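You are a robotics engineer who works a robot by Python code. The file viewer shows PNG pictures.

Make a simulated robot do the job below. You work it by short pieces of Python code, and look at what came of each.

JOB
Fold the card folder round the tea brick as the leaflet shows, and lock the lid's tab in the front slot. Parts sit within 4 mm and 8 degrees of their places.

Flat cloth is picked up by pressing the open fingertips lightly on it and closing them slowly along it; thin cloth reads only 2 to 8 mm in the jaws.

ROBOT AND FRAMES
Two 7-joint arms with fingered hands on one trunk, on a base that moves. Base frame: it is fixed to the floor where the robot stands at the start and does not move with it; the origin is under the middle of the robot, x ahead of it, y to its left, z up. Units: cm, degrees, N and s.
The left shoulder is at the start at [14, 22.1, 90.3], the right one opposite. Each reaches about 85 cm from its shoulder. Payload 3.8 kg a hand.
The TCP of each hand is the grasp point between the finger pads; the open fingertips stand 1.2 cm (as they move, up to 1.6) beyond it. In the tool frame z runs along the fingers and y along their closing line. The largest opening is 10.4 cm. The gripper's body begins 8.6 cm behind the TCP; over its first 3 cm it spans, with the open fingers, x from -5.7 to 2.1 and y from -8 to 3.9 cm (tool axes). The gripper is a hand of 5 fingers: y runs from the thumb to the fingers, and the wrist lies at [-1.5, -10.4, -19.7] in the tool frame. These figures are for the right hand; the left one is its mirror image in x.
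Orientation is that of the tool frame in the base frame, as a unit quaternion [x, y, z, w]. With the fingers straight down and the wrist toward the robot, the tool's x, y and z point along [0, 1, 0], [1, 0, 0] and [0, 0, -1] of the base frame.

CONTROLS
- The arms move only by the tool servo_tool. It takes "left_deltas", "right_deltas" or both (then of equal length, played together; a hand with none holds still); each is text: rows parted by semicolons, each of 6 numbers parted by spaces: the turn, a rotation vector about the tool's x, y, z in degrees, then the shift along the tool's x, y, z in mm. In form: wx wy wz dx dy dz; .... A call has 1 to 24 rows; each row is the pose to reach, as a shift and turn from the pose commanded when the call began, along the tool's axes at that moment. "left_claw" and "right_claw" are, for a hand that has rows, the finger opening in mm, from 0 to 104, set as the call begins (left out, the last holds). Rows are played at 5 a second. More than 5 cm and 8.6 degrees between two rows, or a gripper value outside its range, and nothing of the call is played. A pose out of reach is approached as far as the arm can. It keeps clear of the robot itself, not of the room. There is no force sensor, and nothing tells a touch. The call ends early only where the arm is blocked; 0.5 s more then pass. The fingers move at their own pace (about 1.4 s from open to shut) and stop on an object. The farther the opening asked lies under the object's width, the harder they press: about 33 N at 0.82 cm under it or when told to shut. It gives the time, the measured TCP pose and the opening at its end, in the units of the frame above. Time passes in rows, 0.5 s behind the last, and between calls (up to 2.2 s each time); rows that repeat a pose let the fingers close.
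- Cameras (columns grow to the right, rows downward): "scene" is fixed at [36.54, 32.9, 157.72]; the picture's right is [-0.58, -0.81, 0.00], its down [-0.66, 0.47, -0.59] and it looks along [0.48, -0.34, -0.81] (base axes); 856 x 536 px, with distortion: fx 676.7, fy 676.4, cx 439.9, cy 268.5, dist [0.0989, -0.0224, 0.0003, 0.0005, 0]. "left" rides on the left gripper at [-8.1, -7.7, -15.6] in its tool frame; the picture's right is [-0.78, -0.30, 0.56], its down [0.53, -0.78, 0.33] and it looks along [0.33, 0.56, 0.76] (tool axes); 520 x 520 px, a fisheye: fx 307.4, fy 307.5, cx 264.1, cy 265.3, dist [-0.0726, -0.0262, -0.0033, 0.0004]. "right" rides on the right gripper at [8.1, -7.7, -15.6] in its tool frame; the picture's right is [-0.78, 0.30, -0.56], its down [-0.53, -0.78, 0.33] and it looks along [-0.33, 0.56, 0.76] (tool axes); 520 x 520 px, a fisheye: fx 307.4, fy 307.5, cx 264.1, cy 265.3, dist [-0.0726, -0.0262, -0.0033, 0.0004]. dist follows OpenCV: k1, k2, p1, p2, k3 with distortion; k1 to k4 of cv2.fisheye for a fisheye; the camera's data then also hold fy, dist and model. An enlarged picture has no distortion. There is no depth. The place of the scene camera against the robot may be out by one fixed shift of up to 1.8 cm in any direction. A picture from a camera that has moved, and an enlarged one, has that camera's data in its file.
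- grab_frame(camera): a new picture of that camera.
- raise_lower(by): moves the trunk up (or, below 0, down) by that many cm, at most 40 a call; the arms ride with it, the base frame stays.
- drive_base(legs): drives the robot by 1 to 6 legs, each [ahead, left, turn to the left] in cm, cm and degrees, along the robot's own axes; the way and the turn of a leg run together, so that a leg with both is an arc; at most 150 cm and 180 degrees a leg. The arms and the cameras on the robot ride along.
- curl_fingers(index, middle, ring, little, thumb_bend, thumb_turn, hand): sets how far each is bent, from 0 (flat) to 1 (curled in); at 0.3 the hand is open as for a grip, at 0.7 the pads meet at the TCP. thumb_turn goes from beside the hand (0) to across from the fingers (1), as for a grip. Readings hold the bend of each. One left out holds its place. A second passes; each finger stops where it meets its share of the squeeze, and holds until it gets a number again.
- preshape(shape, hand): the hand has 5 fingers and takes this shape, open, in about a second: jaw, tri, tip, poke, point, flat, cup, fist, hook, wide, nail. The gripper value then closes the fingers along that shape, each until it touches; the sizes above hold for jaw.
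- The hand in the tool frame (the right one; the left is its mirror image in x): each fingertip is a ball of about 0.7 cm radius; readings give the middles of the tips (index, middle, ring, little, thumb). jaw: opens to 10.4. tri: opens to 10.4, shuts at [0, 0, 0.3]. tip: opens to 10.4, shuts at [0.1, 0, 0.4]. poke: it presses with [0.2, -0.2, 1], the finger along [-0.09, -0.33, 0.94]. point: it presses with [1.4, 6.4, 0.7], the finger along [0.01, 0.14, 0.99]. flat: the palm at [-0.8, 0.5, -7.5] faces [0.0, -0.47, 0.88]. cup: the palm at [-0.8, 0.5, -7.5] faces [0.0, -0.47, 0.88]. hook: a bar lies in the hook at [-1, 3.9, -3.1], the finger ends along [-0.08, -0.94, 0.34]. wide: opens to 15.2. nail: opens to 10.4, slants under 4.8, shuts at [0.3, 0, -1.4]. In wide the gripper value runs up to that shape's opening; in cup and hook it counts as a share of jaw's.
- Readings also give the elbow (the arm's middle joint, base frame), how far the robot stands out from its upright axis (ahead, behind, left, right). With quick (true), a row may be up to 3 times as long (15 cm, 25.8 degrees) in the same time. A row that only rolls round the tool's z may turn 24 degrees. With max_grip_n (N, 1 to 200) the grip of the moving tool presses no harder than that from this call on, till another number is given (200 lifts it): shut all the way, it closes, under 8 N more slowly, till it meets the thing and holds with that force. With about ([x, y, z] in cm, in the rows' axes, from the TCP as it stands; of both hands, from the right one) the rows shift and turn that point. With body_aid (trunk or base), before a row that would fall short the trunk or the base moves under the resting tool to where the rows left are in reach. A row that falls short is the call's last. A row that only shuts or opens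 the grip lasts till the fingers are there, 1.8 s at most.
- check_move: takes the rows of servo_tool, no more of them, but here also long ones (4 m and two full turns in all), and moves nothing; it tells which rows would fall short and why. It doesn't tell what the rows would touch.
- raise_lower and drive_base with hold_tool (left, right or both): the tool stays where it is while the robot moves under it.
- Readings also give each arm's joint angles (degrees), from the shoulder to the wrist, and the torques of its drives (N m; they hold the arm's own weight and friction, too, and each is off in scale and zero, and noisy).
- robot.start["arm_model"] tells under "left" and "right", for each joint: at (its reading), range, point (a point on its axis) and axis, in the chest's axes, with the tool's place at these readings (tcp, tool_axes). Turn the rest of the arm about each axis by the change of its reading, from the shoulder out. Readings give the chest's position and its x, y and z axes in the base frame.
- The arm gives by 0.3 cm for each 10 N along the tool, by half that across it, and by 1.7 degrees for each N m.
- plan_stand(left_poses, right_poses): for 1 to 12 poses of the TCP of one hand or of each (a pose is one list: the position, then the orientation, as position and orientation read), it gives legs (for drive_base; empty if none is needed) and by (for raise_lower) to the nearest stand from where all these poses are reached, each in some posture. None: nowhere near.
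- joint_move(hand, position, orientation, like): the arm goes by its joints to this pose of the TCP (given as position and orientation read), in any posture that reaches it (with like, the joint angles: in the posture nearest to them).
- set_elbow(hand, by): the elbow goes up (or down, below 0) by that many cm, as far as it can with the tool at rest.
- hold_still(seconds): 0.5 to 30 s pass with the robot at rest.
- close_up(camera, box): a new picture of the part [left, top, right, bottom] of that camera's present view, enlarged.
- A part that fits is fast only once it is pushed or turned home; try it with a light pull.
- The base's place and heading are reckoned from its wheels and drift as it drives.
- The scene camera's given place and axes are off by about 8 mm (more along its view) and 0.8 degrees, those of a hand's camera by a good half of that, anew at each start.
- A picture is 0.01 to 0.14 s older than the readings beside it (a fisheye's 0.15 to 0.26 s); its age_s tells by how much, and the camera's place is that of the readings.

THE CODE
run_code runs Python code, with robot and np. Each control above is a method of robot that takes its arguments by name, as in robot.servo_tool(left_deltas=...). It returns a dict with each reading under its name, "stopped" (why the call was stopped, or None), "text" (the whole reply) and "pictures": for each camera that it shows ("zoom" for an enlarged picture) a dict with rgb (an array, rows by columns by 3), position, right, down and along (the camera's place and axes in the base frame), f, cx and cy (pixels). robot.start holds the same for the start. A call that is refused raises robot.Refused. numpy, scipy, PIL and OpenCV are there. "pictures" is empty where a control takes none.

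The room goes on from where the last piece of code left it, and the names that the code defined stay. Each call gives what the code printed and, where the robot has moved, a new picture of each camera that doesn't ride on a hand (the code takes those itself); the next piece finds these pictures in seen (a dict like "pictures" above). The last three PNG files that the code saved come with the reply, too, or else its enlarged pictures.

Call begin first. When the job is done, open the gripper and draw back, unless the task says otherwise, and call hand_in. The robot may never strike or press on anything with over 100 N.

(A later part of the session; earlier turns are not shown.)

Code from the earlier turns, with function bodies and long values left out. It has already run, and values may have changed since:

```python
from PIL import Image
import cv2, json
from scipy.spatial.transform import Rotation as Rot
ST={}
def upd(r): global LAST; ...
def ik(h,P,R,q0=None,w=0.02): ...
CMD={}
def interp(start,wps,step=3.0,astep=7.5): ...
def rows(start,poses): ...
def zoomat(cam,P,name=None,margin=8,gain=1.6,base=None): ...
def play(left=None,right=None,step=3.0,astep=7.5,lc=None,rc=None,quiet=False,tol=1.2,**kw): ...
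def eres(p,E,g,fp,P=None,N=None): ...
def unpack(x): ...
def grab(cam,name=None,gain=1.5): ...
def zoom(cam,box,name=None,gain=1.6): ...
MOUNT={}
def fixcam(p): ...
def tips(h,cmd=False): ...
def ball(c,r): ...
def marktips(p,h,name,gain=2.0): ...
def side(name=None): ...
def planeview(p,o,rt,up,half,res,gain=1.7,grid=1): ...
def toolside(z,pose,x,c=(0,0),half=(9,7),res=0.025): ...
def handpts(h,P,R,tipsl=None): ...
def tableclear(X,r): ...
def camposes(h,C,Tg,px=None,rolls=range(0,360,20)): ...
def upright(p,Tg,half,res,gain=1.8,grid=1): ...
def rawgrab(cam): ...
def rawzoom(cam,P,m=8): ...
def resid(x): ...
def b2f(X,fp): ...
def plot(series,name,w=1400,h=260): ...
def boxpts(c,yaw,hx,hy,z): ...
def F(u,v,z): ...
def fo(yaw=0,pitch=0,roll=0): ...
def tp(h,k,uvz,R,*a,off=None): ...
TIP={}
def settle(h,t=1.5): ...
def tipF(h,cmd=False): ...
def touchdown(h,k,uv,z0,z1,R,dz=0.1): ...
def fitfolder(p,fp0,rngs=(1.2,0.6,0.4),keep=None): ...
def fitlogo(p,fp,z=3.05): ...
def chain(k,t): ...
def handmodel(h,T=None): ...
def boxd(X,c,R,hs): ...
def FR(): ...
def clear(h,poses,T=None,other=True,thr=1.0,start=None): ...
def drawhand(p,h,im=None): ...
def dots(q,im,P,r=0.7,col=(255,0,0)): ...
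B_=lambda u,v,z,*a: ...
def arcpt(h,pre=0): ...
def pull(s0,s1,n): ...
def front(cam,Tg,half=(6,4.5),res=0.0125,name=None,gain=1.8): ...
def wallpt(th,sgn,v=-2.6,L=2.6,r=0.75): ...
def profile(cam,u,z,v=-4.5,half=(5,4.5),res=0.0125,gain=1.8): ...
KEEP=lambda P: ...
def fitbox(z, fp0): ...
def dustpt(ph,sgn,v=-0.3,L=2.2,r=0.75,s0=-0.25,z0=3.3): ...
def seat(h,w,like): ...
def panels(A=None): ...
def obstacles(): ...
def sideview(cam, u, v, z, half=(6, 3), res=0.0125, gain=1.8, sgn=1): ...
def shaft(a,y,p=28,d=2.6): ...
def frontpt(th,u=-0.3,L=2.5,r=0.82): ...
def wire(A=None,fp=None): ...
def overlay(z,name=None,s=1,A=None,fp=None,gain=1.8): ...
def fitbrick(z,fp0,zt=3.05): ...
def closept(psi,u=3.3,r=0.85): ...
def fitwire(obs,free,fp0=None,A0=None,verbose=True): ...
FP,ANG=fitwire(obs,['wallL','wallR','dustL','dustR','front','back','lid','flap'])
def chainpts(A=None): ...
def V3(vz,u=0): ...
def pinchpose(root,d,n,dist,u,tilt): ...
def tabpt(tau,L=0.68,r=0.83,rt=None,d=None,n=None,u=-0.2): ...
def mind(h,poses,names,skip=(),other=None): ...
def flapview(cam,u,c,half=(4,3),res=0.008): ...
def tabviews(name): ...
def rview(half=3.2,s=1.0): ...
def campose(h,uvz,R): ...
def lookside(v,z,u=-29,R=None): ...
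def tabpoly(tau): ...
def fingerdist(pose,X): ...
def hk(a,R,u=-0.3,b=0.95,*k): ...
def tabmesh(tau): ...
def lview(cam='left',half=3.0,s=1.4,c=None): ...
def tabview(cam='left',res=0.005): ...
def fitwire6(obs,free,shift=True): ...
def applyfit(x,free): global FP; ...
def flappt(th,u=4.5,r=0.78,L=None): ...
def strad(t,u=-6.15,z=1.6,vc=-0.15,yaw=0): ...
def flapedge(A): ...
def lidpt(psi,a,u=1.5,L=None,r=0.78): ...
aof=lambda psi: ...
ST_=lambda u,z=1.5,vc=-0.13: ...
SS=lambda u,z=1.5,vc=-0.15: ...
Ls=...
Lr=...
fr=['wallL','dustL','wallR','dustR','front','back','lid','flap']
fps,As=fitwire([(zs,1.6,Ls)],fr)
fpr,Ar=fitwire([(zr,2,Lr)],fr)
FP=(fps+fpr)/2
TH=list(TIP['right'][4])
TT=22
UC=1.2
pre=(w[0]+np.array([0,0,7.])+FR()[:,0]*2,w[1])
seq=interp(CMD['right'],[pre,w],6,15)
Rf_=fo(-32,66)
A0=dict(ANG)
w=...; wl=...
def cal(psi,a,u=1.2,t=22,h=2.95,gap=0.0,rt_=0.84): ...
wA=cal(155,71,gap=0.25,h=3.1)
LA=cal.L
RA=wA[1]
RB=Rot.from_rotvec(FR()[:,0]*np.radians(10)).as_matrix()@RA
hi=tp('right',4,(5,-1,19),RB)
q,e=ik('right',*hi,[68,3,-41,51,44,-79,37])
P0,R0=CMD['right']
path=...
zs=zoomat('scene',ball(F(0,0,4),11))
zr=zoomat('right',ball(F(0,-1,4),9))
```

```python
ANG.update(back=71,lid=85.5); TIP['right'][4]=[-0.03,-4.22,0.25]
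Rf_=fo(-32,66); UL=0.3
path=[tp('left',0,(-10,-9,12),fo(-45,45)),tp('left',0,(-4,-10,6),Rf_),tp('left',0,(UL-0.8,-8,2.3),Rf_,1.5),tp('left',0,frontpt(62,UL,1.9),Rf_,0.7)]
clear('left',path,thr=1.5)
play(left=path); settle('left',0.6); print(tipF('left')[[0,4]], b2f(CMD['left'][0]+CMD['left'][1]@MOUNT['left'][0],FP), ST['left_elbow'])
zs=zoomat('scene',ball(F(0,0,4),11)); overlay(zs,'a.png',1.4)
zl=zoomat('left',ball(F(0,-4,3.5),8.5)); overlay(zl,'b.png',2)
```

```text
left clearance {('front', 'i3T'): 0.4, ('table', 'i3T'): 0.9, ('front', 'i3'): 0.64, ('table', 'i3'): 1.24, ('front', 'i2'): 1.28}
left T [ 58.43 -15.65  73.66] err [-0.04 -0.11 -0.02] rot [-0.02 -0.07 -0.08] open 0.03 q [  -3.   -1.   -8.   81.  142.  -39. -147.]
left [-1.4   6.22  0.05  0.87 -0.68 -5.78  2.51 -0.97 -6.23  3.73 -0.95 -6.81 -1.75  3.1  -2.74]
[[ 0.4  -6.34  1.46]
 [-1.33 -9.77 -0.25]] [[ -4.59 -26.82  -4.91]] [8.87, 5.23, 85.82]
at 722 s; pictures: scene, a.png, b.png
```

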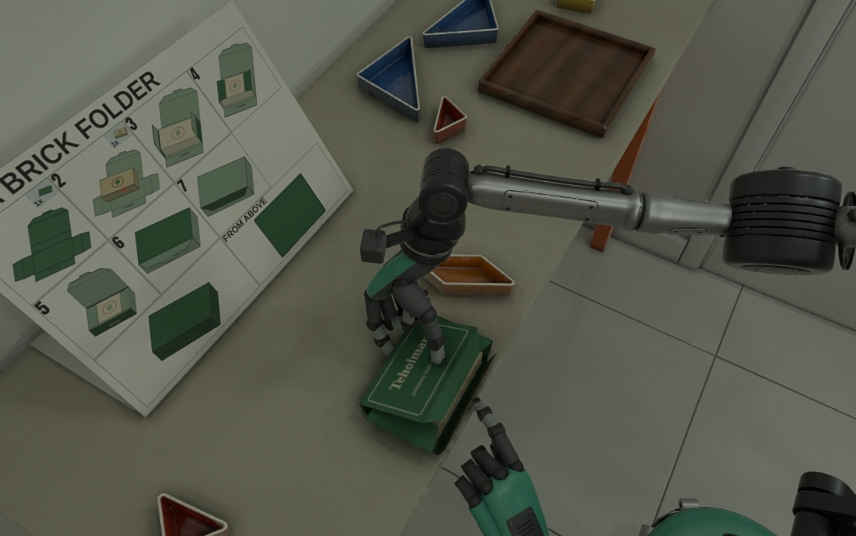

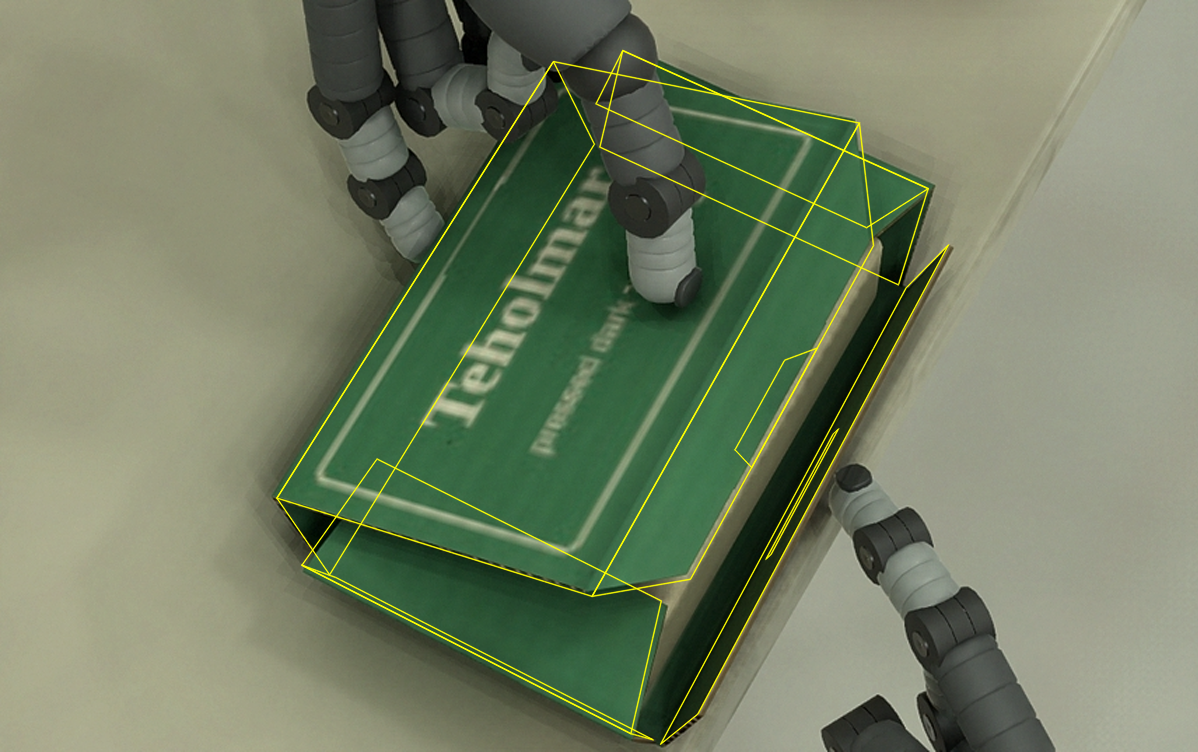

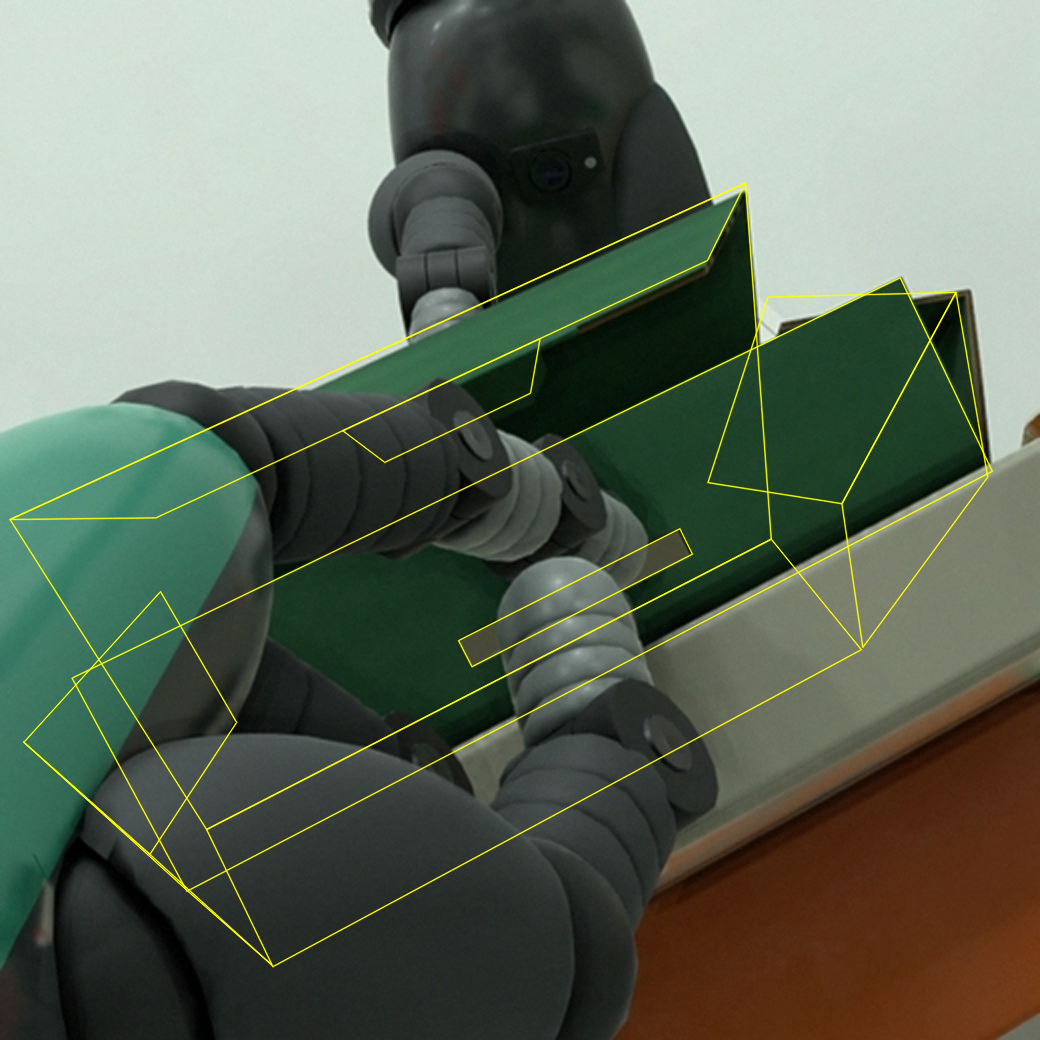

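```python
UL=-0.3
play(left=[tp('left',0,frontpt(71,UL,2.0),Rf_,0.3)],right=[cal(156,71,h=3.05,gap=0.05)+(0.3,)],quiet=True)
S=np.linspace(0,1,12)[1:]
play(left=[tp('left',0,frontpt(71+21*s,UL,2.0-0.1*s),Rf_) for s in S],right=[cal(156+3*s,71+21*s,h=3.05-0.2*s) for s in S]); upd(robot.hold_still(seconds=0.6))
print(cal.L,ST['right_fingertips'],tipF('right')[[0,4]],tipF('left')[0])
ANG.update(back=92,lid=67,front=92)
zs=zoomat('scene',ball(F(0,0,4),11)); overlay(zs,'a.png',1.4)
zl=zoomat('left',ball(F(1,-4,3.5),7)); overlay(zl,'b.png',2)
zr=zoomat('right',ball(F(0,-2,4),9)); overlay(zr,'c.png',1.8)
```

```text
left T [ 59.27 -15.07  74.27] err [-0.03 -0.15 -0.05] rot [-0.02 -0.07 -0.08] open 0.03 q [  -2.   -0.   -8.   82.  142.  -38. -145.]
right T [ 67.89 -18.79  83.2 ] err [-0.04 -0.03  0.05] rot [-0.17 -0.16 -0.1 ] open 6.83 q [ 62.   4. -38.  57.  43. -84.  40.]
7.309049922939821 [[-0.13, 4.09, 0.34], [-0.9, -0.42, -4.75], [-2.51, -0.76, -5.63], [-3.74, -0.82, -6.21], [0.02, -4.29, 0.3]] [[ 1.37  4.95  3.06]
 [ 1.17 -2.41  7.06]] [-0.21 -5.54  2.16]
at 727 s; pictures: scene, a.png, b.png, c.png
```

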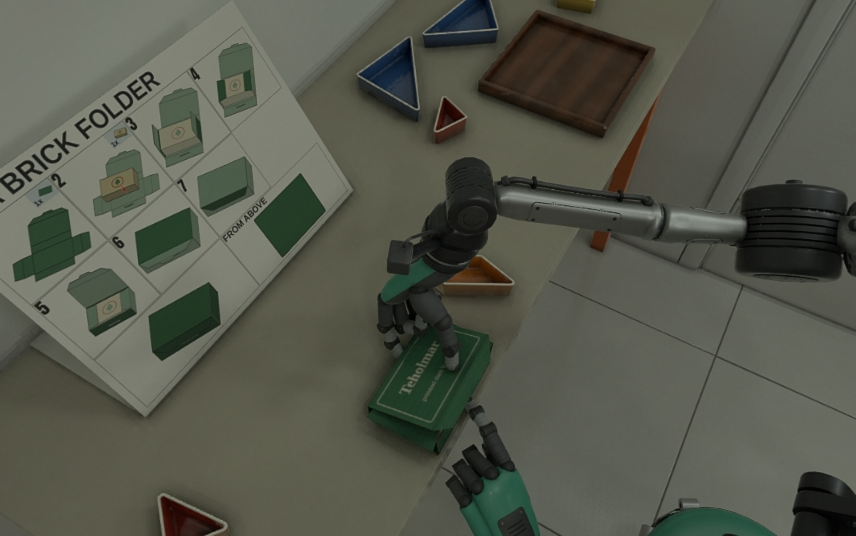

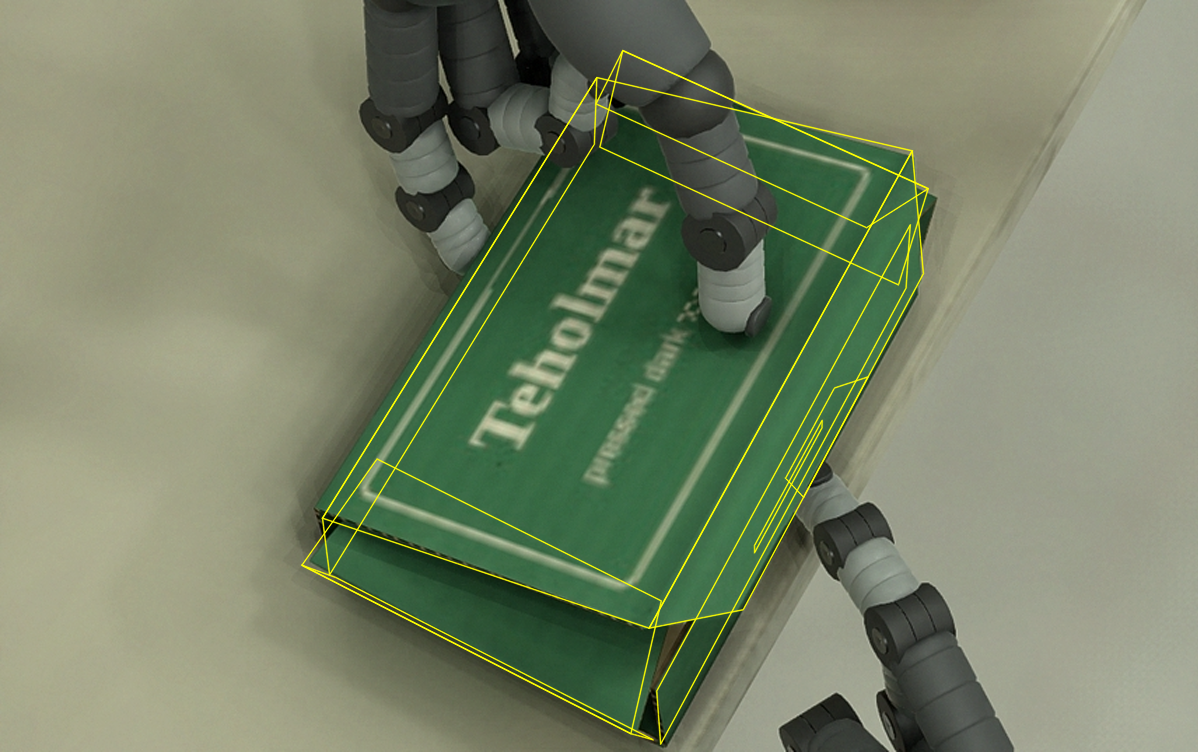

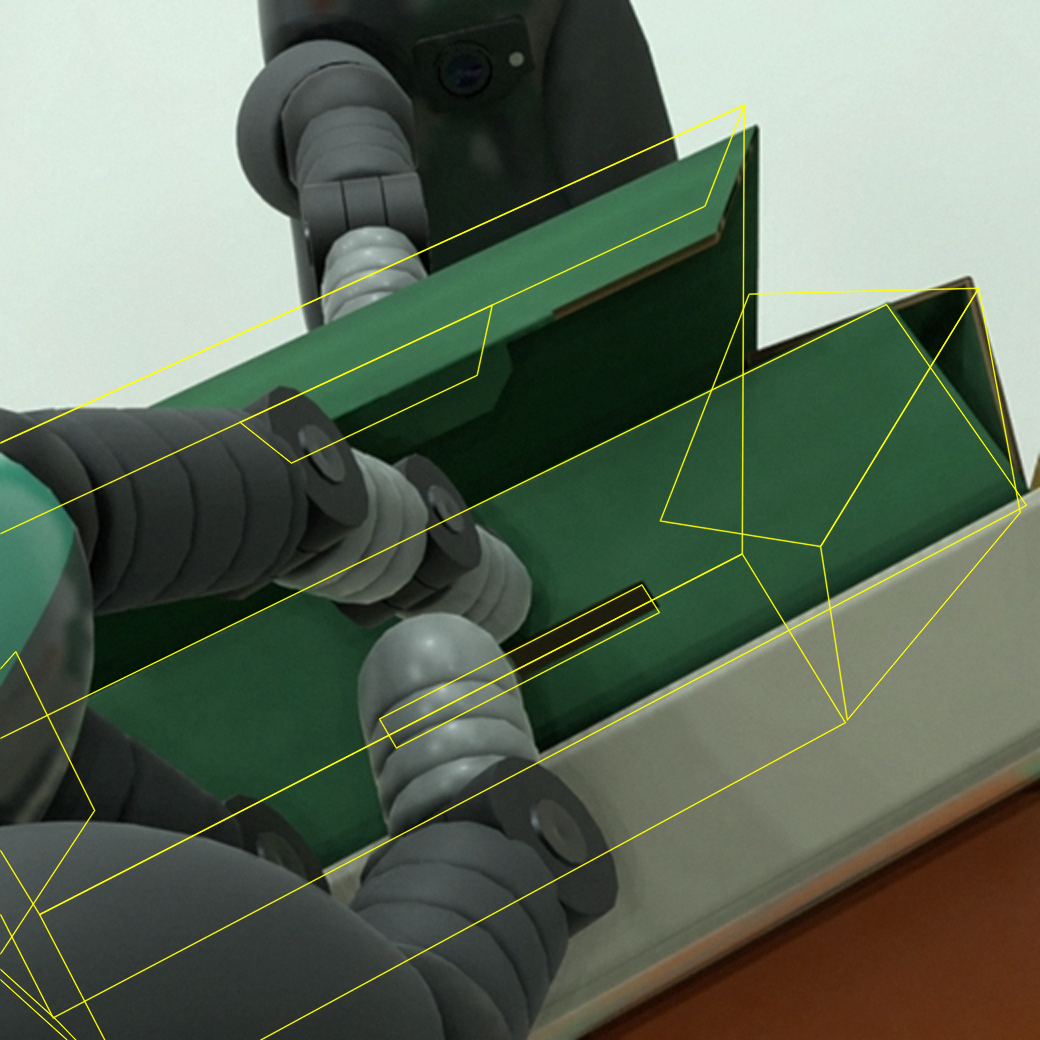

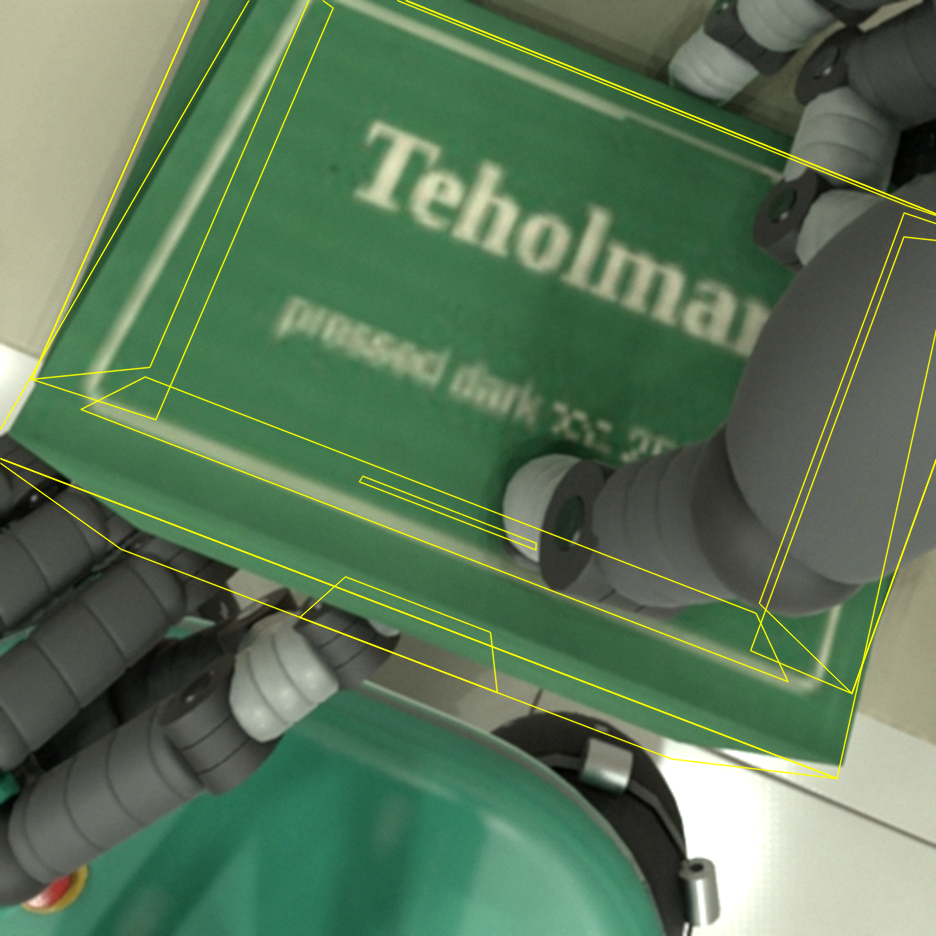

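```python
def frontview(u=0.8,half=(4.5,2.8),z=2.9,cam='left'): return profile(cam,u,z,v=-4.8,half=half,res=0.008,gain=2.6)
S=np.linspace(0,1,6)[1:]
play(left=[tp('left',0,frontpt(92+s,UL,1.9-0.15*s),Rf_) for s in S],right=[cal(159+4.5*s,92+1.5*s,h=2.85) for s in S]); upd(robot.hold_still(seconds=0.6)); i1=frontview()
ANG.update(back=91,lid=74.5,front=93); zs=zoomat('scene',ball(F(0,0,4),11)); overlay(zs,'b.png',1.4)
Image.fromarray(i1).save('a.png')
```

```text
left T [ 59.25 -15.08  74.22] err [-0.09 -0.16  0.04] rot [ 0.   -0.34  0.  ] open 0.03 q [  -2.   -1.   -7.   81.  142.  -39. -145.]
right T [ 67.63 -18.9   82.9 ] err [-0.08 -0.13 -0.01] rot [-0.25  0.16 -0.26] open 5.57 q [ 59.   7. -40.  64.  42. -81.  42.]
at 729 s; pictures: scene, b.png, a.png
```

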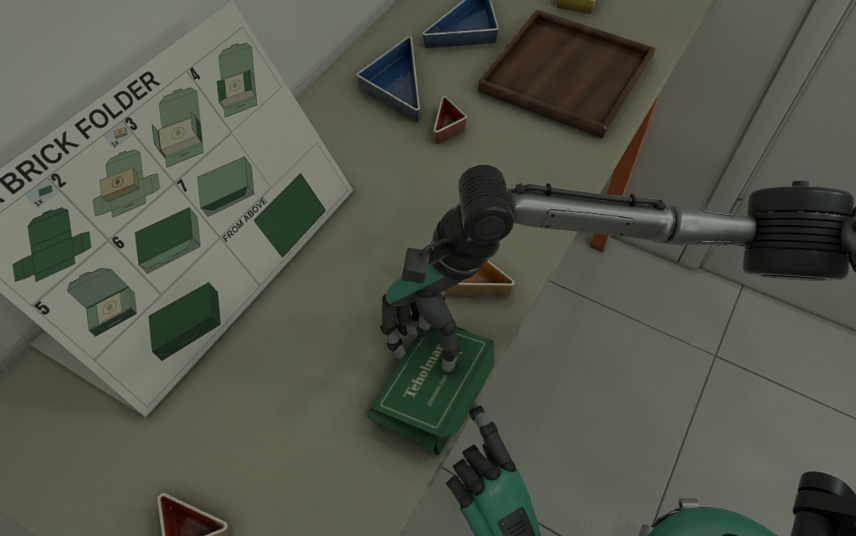

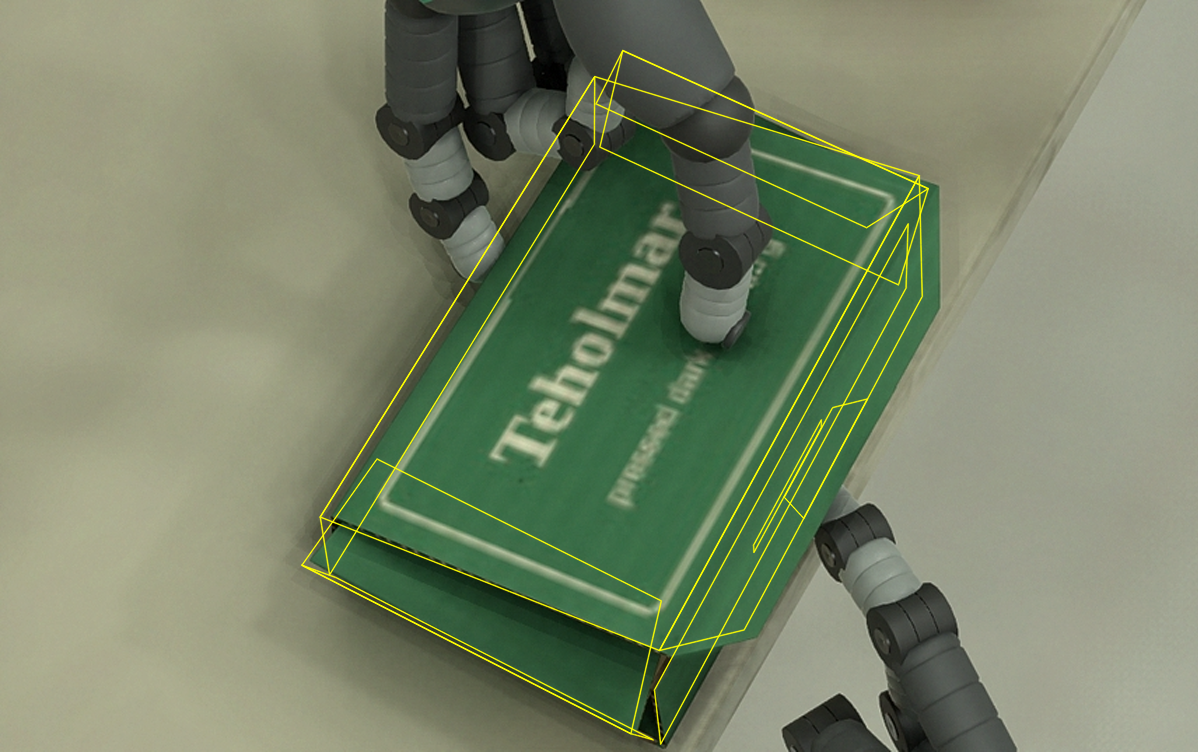

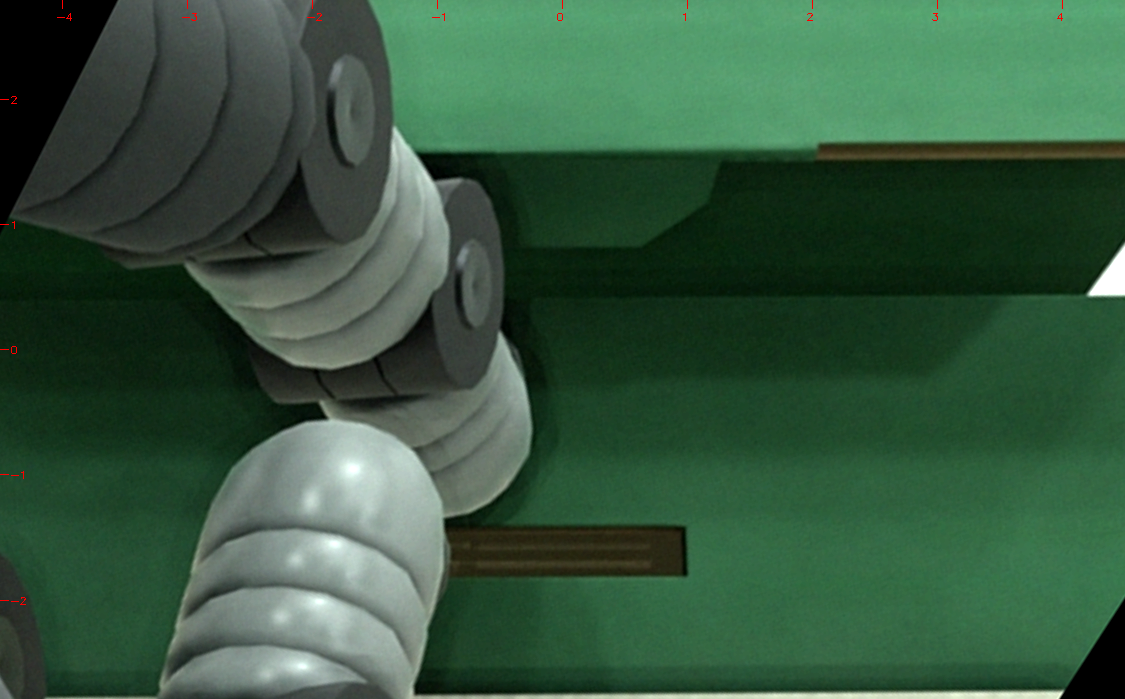

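```python
for i in range(3):
    print(ST['right_opening'],ST['right_fingertips'][0],ST['right_fingertips'][4],ST['right_bend']); upd(robot.hold_still(seconds=0.7))
T0=TIP['right'].copy(); TIP['right']=np.array(ST['right_fingertips']); print(tipF('right')[[0,4]]); TIP['right']=T0
zs=zoomat('scene',ball(F(0,0,4),11)); overlay(zs,'b.png',1.4); Image.fromarray(frontview()).save('a.png')
```

```text
5.82 [0.04, 3.82, 0.38] [0.0, -3.41, 0.36] [0.46, 0.95, 0.97, 0.97, 0.5, 1.0]
5.83 [0.04, 3.82, 0.38] [0.11, -3.32, 0.3] [0.46, 0.94, 0.96, 0.97, 0.5, 1.0]
5.87 [0.04, 3.82, 0.38] [0.11, -3.32, 0.3] [0.46, 0.94, 0.96, 0.97, 0.49, 1.0]
[[ 1.26  4.59  3.18]
 [ 1.14 -1.89  6.17]]
at 731 s; pictures: scene, b.png, a.png
```

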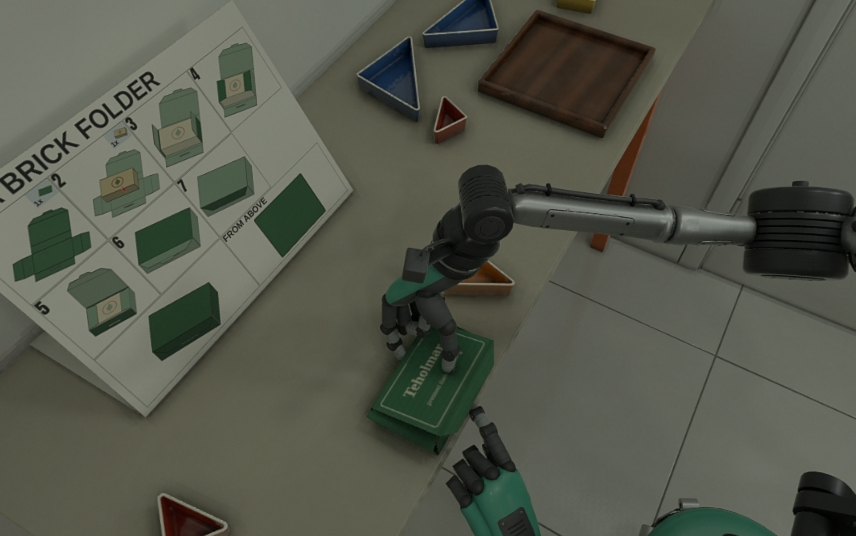

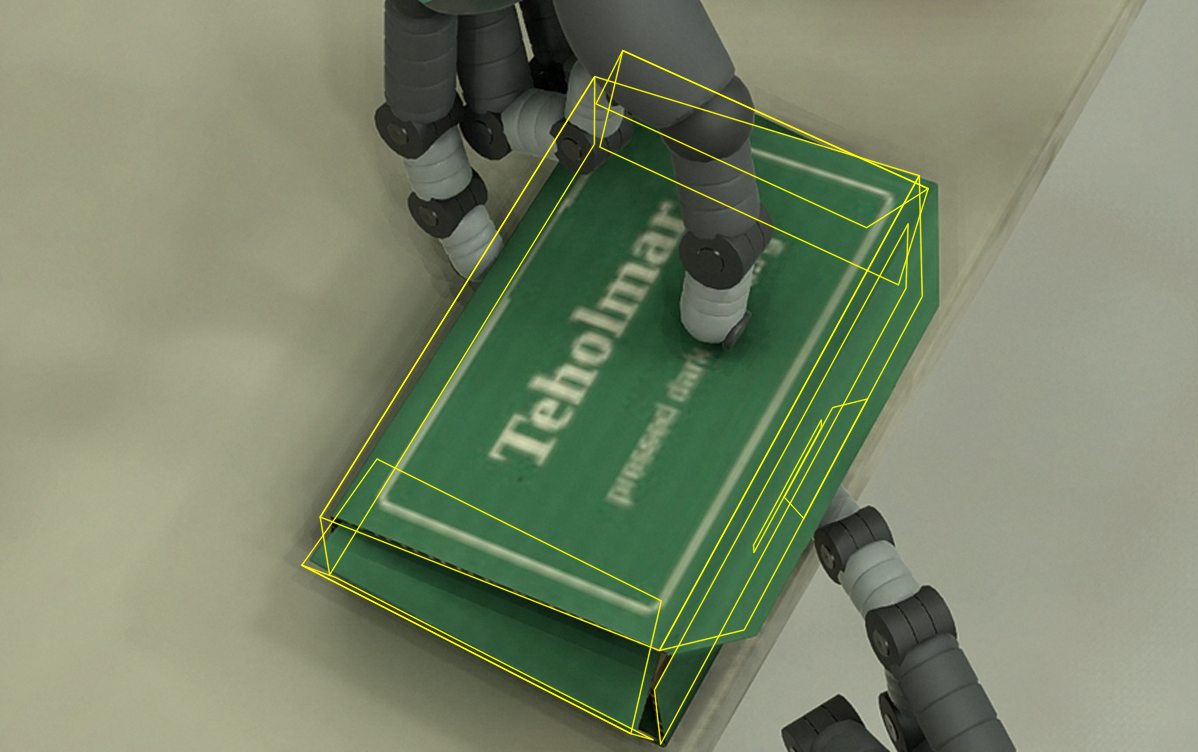

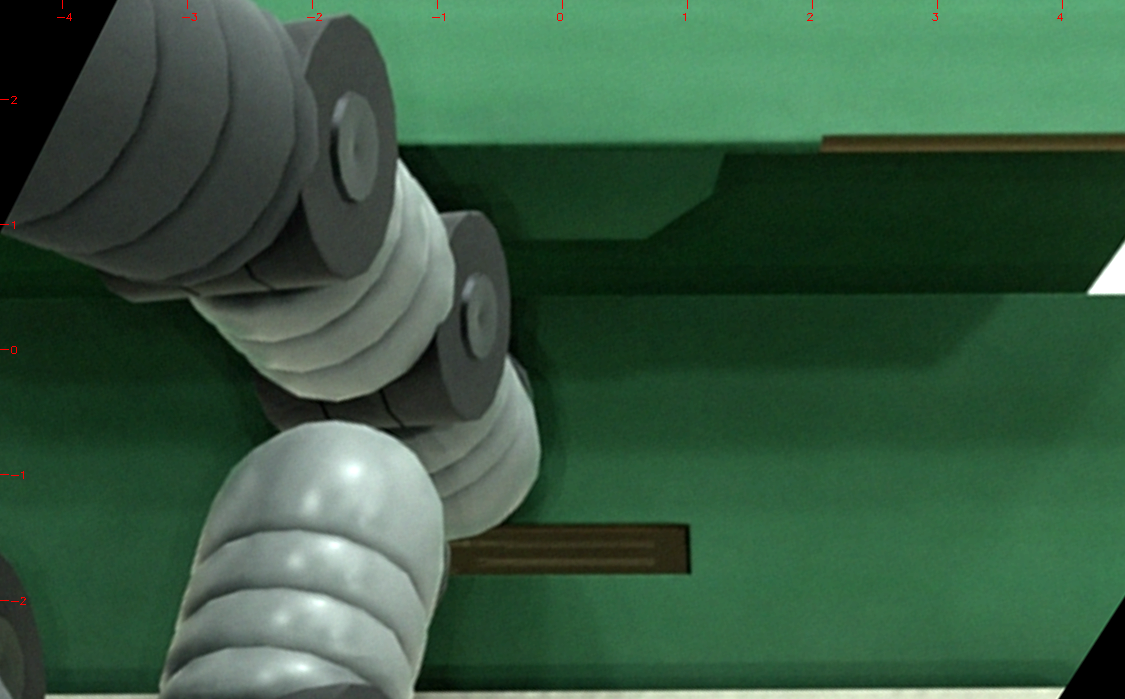

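```python
TIP['right']=np.array(ST['right_fingertips'])
def rothinge(w,deg,c=(4.1,3.6),dv=0,dz=0):
    Rr=Rot.from_rotvec(FR()[:,0]*np.radians(deg)).as_matrix(); o=F(0,*c); return (o+Rr@(w[0]-o)+V3([dv,dz]),Rr@w[1])
w0=CMD['right']; S=np.linspace(0,1,6)[1:]
play(left=[tp('left',0,frontpt(93-s,UL,1.75-0.1*s),Rf_) for s in S],right=[rothinge(w0,5*s,dv=0.12*s) for s in S]); upd(robot.hold_still(seconds=0.6))
print(ST['right_opening'],ST['right_fingertips'][0],ST['right_fingertips'][4],ST['left_fingertips'][0])
ANG.update(back=94,lid=76.5,front=92); zs=zoomat('scene',ball(F(0,0,4),11)); overlay(zs,'b.png',1.4); Image.fromarray(frontview()).save('a.png')
```

```text
left T [ 59.2  -14.9   73.97] err [-0.1   0.01 -0.1 ] rot [ 0.03 -0.23 -0.11] open 0.0 q [  -2.   -1.   -7.   81.  142.  -39. -145.]
right T [ 67.66 -18.86  82.66] err [-0.06 -0.09 -0.01] rot [ 0.15 -0.03  0.08] open 5.81 q [ 56.   9. -41.  70.  40. -78.  43.]
5.81 [-0.01, 3.67, 0.38] [0.11, -3.32, 0.3] [-1.36, 6.27, -0.04]
at 733 s; pictures: scene, b.png, a.png
```

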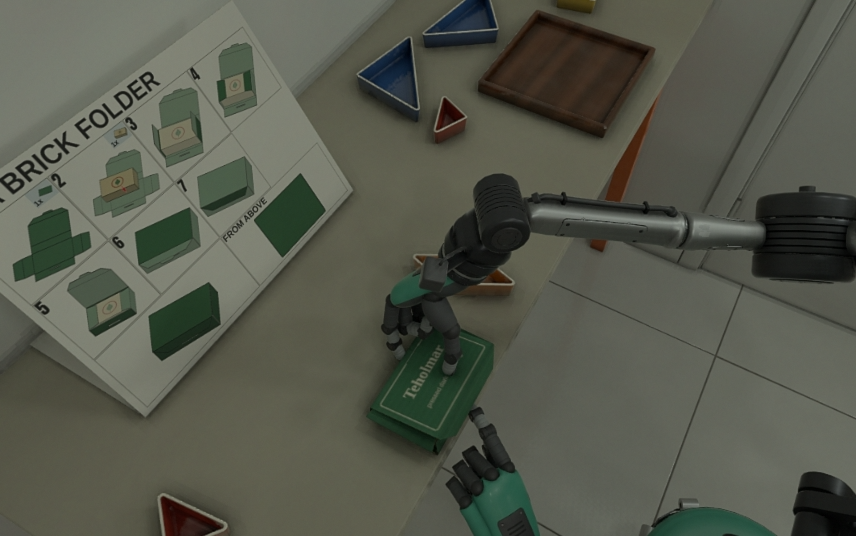

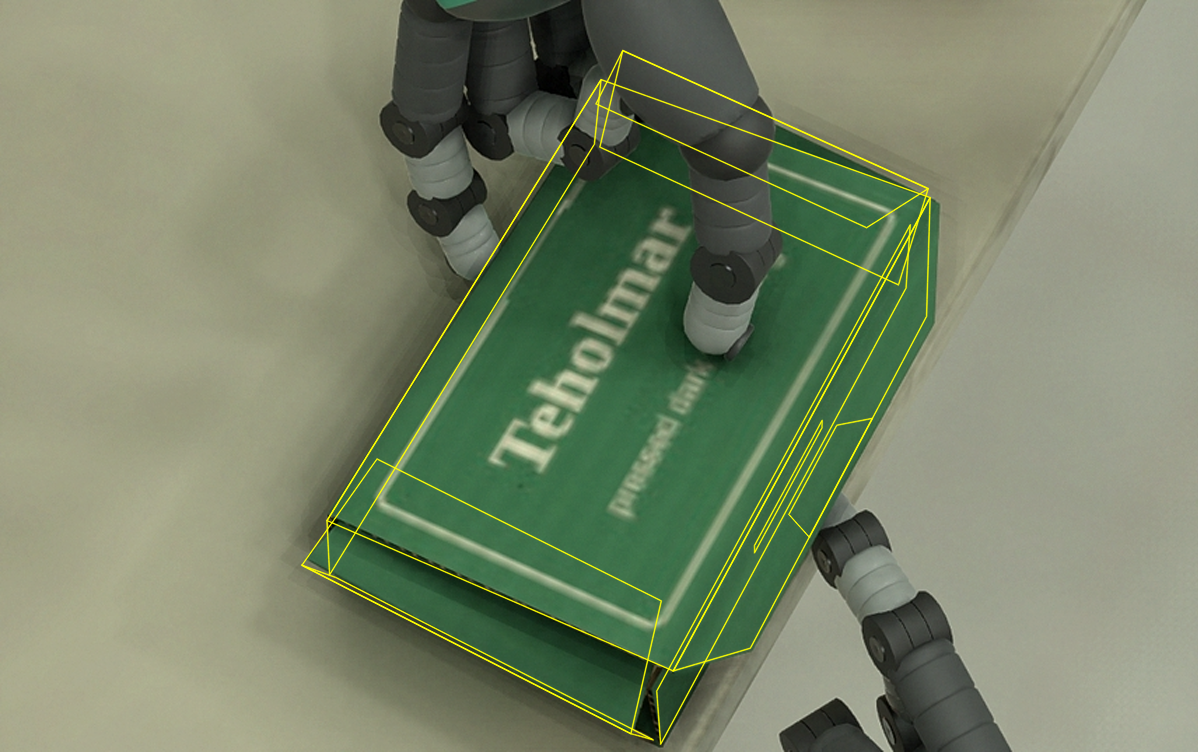

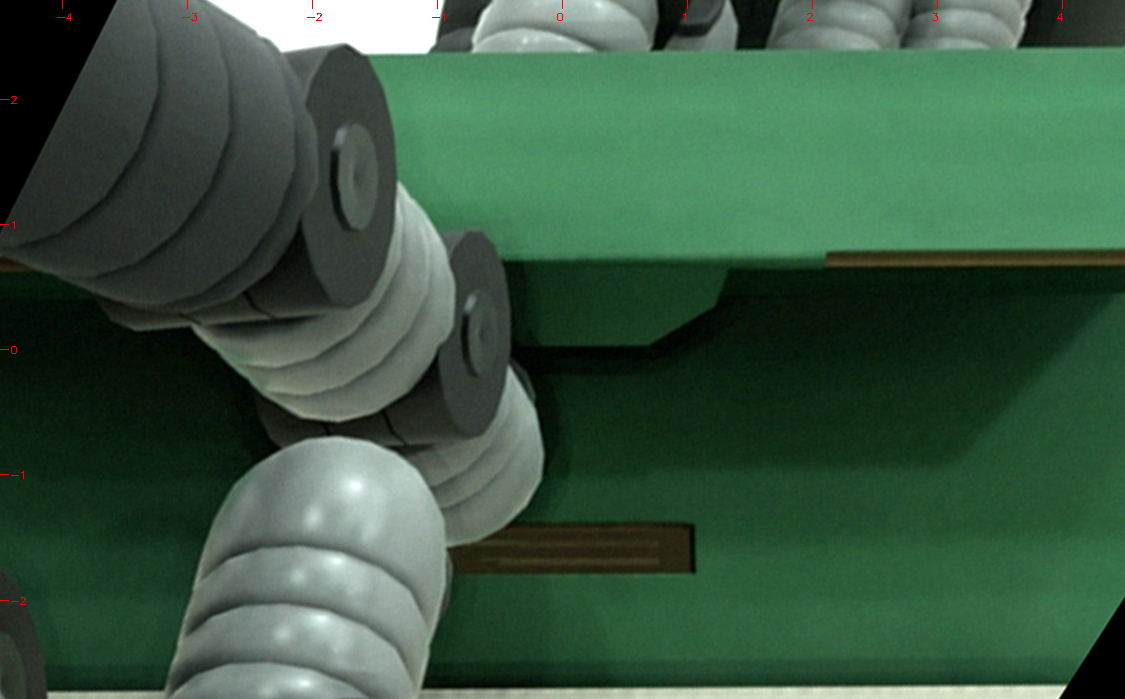

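```python
play(left=[tp('left',0,frontpt(th,UL,1.6),Rf_) for th in(88,84,80,75)]+[tp('left',0,(UL-0.5,-7.3,1.6),Rf_,0.4)]); upd(robot.hold_still(seconds=0.5)); i1=frontview(z=2.6,half=(4.5,2.4))
w0=CMD['right']
play(right=[rothinge(w0,5.5*s,dv=0.05*s) for s in np.linspace(0,1,8)[1:]]); upd(robot.hold_still(seconds=0.6)); i2=frontview(z=2.6,half=(4.5,2.4))
print(ST['right_opening'],ST['right_fingertips'][0],ST['right_fingertips'][4],ST['left_fingertips'][0])
ANG.update(back=93,lid=83,front=85); zs=zoomat('scene',ball(F(0,0,4),11)); overlay(zs,'b.png',1.4); Image.fromarray(np.vstack([i1,i2])).save('a.png')
```

```text
left T [ 57.32 -14.59  73.82] err [-0.16 -0.11 -0.02] rot [ 0.12 -0.07  0.18] open 9.6 q [  -5.   -1.   -7.   84.  142.  -40. -145.]
right T [ 67.66 -18.75  82.49] err [-0.    0.02  0.09] rot [-0.03 -0.11  0.12] open 7.19 q [ 52.  11. -42.  76.  36. -74.  45.]
7.0 [-0.02, 4.08, 0.43] [0.06, -4.32, 0.28] [-1.34, 6.25, -0.04]
at 738 s; pictures: scene, b.png, a.png
```

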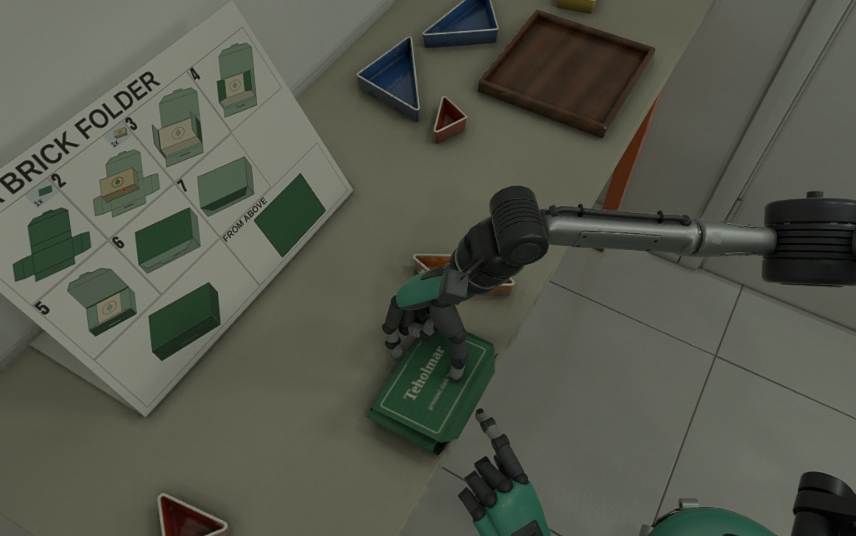

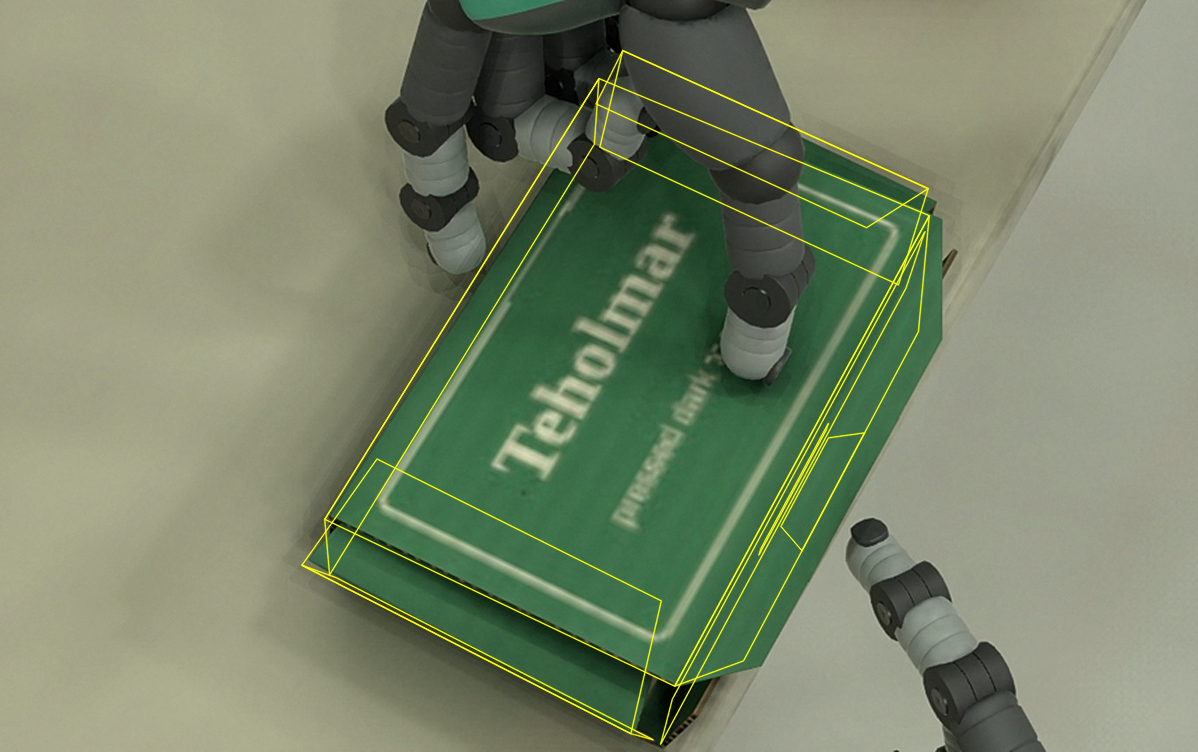

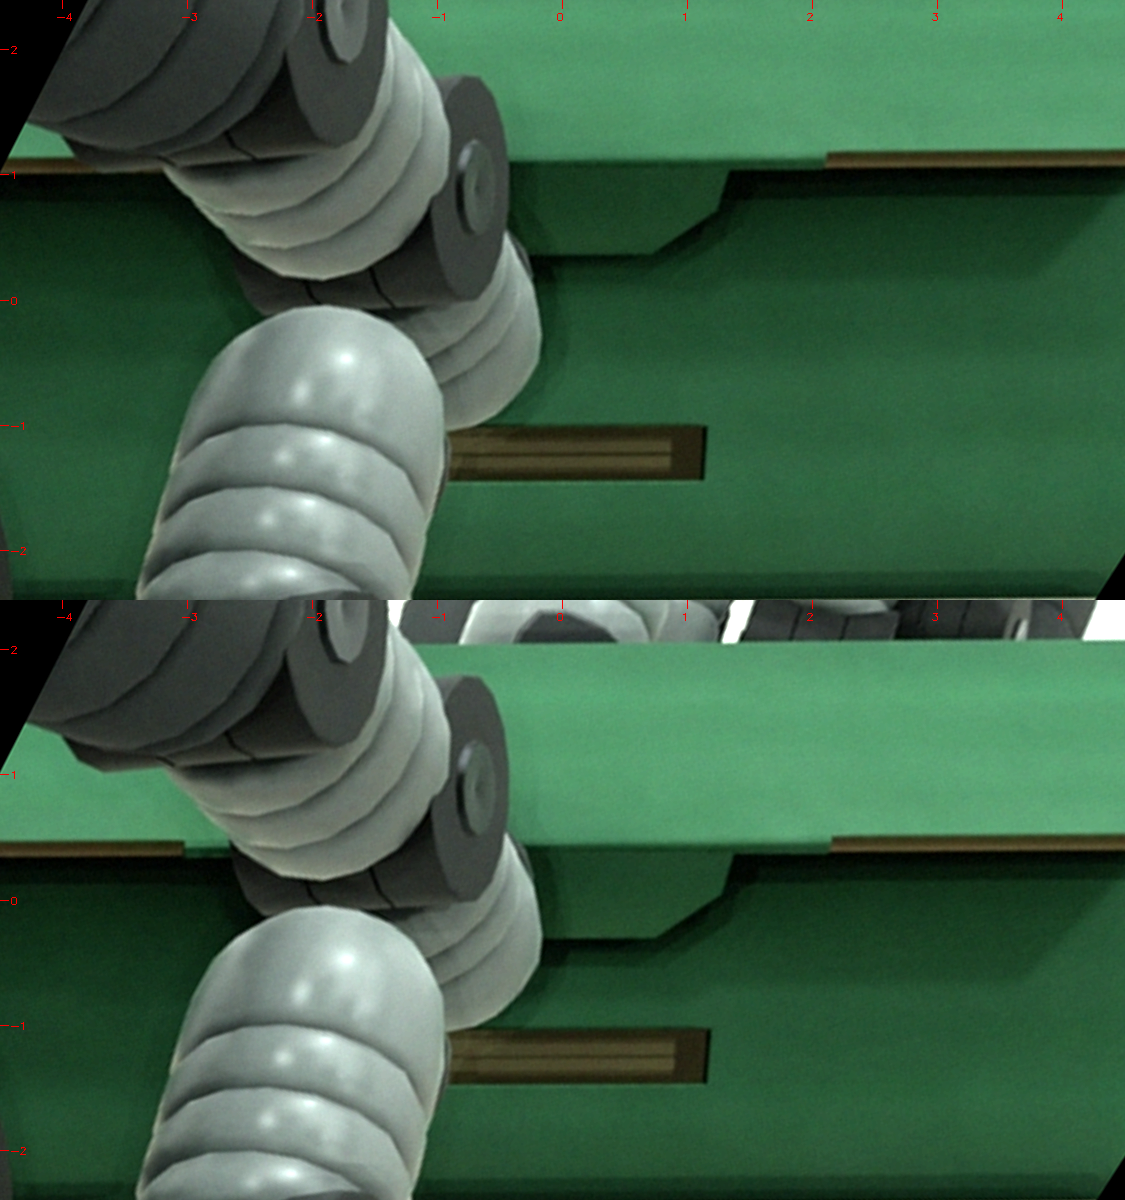

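```python
play(left=[tp('left',0,(-3.0,-8.0,2.2),Rf_,1.0)]); upd(robot.hold_still(seconds=0.5))
zs=zoomat('scene',ball(F(0,-1,3),9.5)); Image.fromarray(cv2.resize(np.clip(zs['rgb']*2.2,0,255).astype(np.uint8),None,fx=1.6,fy=1.6,interpolation=cv2.INTER_CUBIC)).save('a.png')
zl=zoomat('left',ball(F(3,-4.8,2.5),5.5)); Image.fromarray(cv2.resize(np.clip(zl['rgb']*2.4,0,255).astype(np.uint8),None,fx=2,fy=2,interpolation=cv2.INTER_CUBIC)).save('b.png')
zr=zoomat('right',ball(F(0,-2,3),9)); Image.fromarray(cv2.resize(np.clip(zr['rgb']*2.0,0,255).astype(np.uint8),None,fx=2,fy=2,interpolation=cv2.INTER_CUBIC)).save('c.png')
TIP['right']=np.array(ST['right_fingertips']); print(tipF('right')[[0,4]],ST['right_opening'])
```

```text
left T [ 56.79 -12.36  74.5 ] err [ 0.1  -0.06  0.06] rot [ 0.02 -0.1   0.14] open 9.6 q [  -7.    3.   -6.   87.  143.  -39. -144.]
[[ 1.18  5.2   3.21]
 [ 1.17 -2.86  5.25]] 6.93
at 740 s; pictures: scene, a.png, b.png, c.png
```

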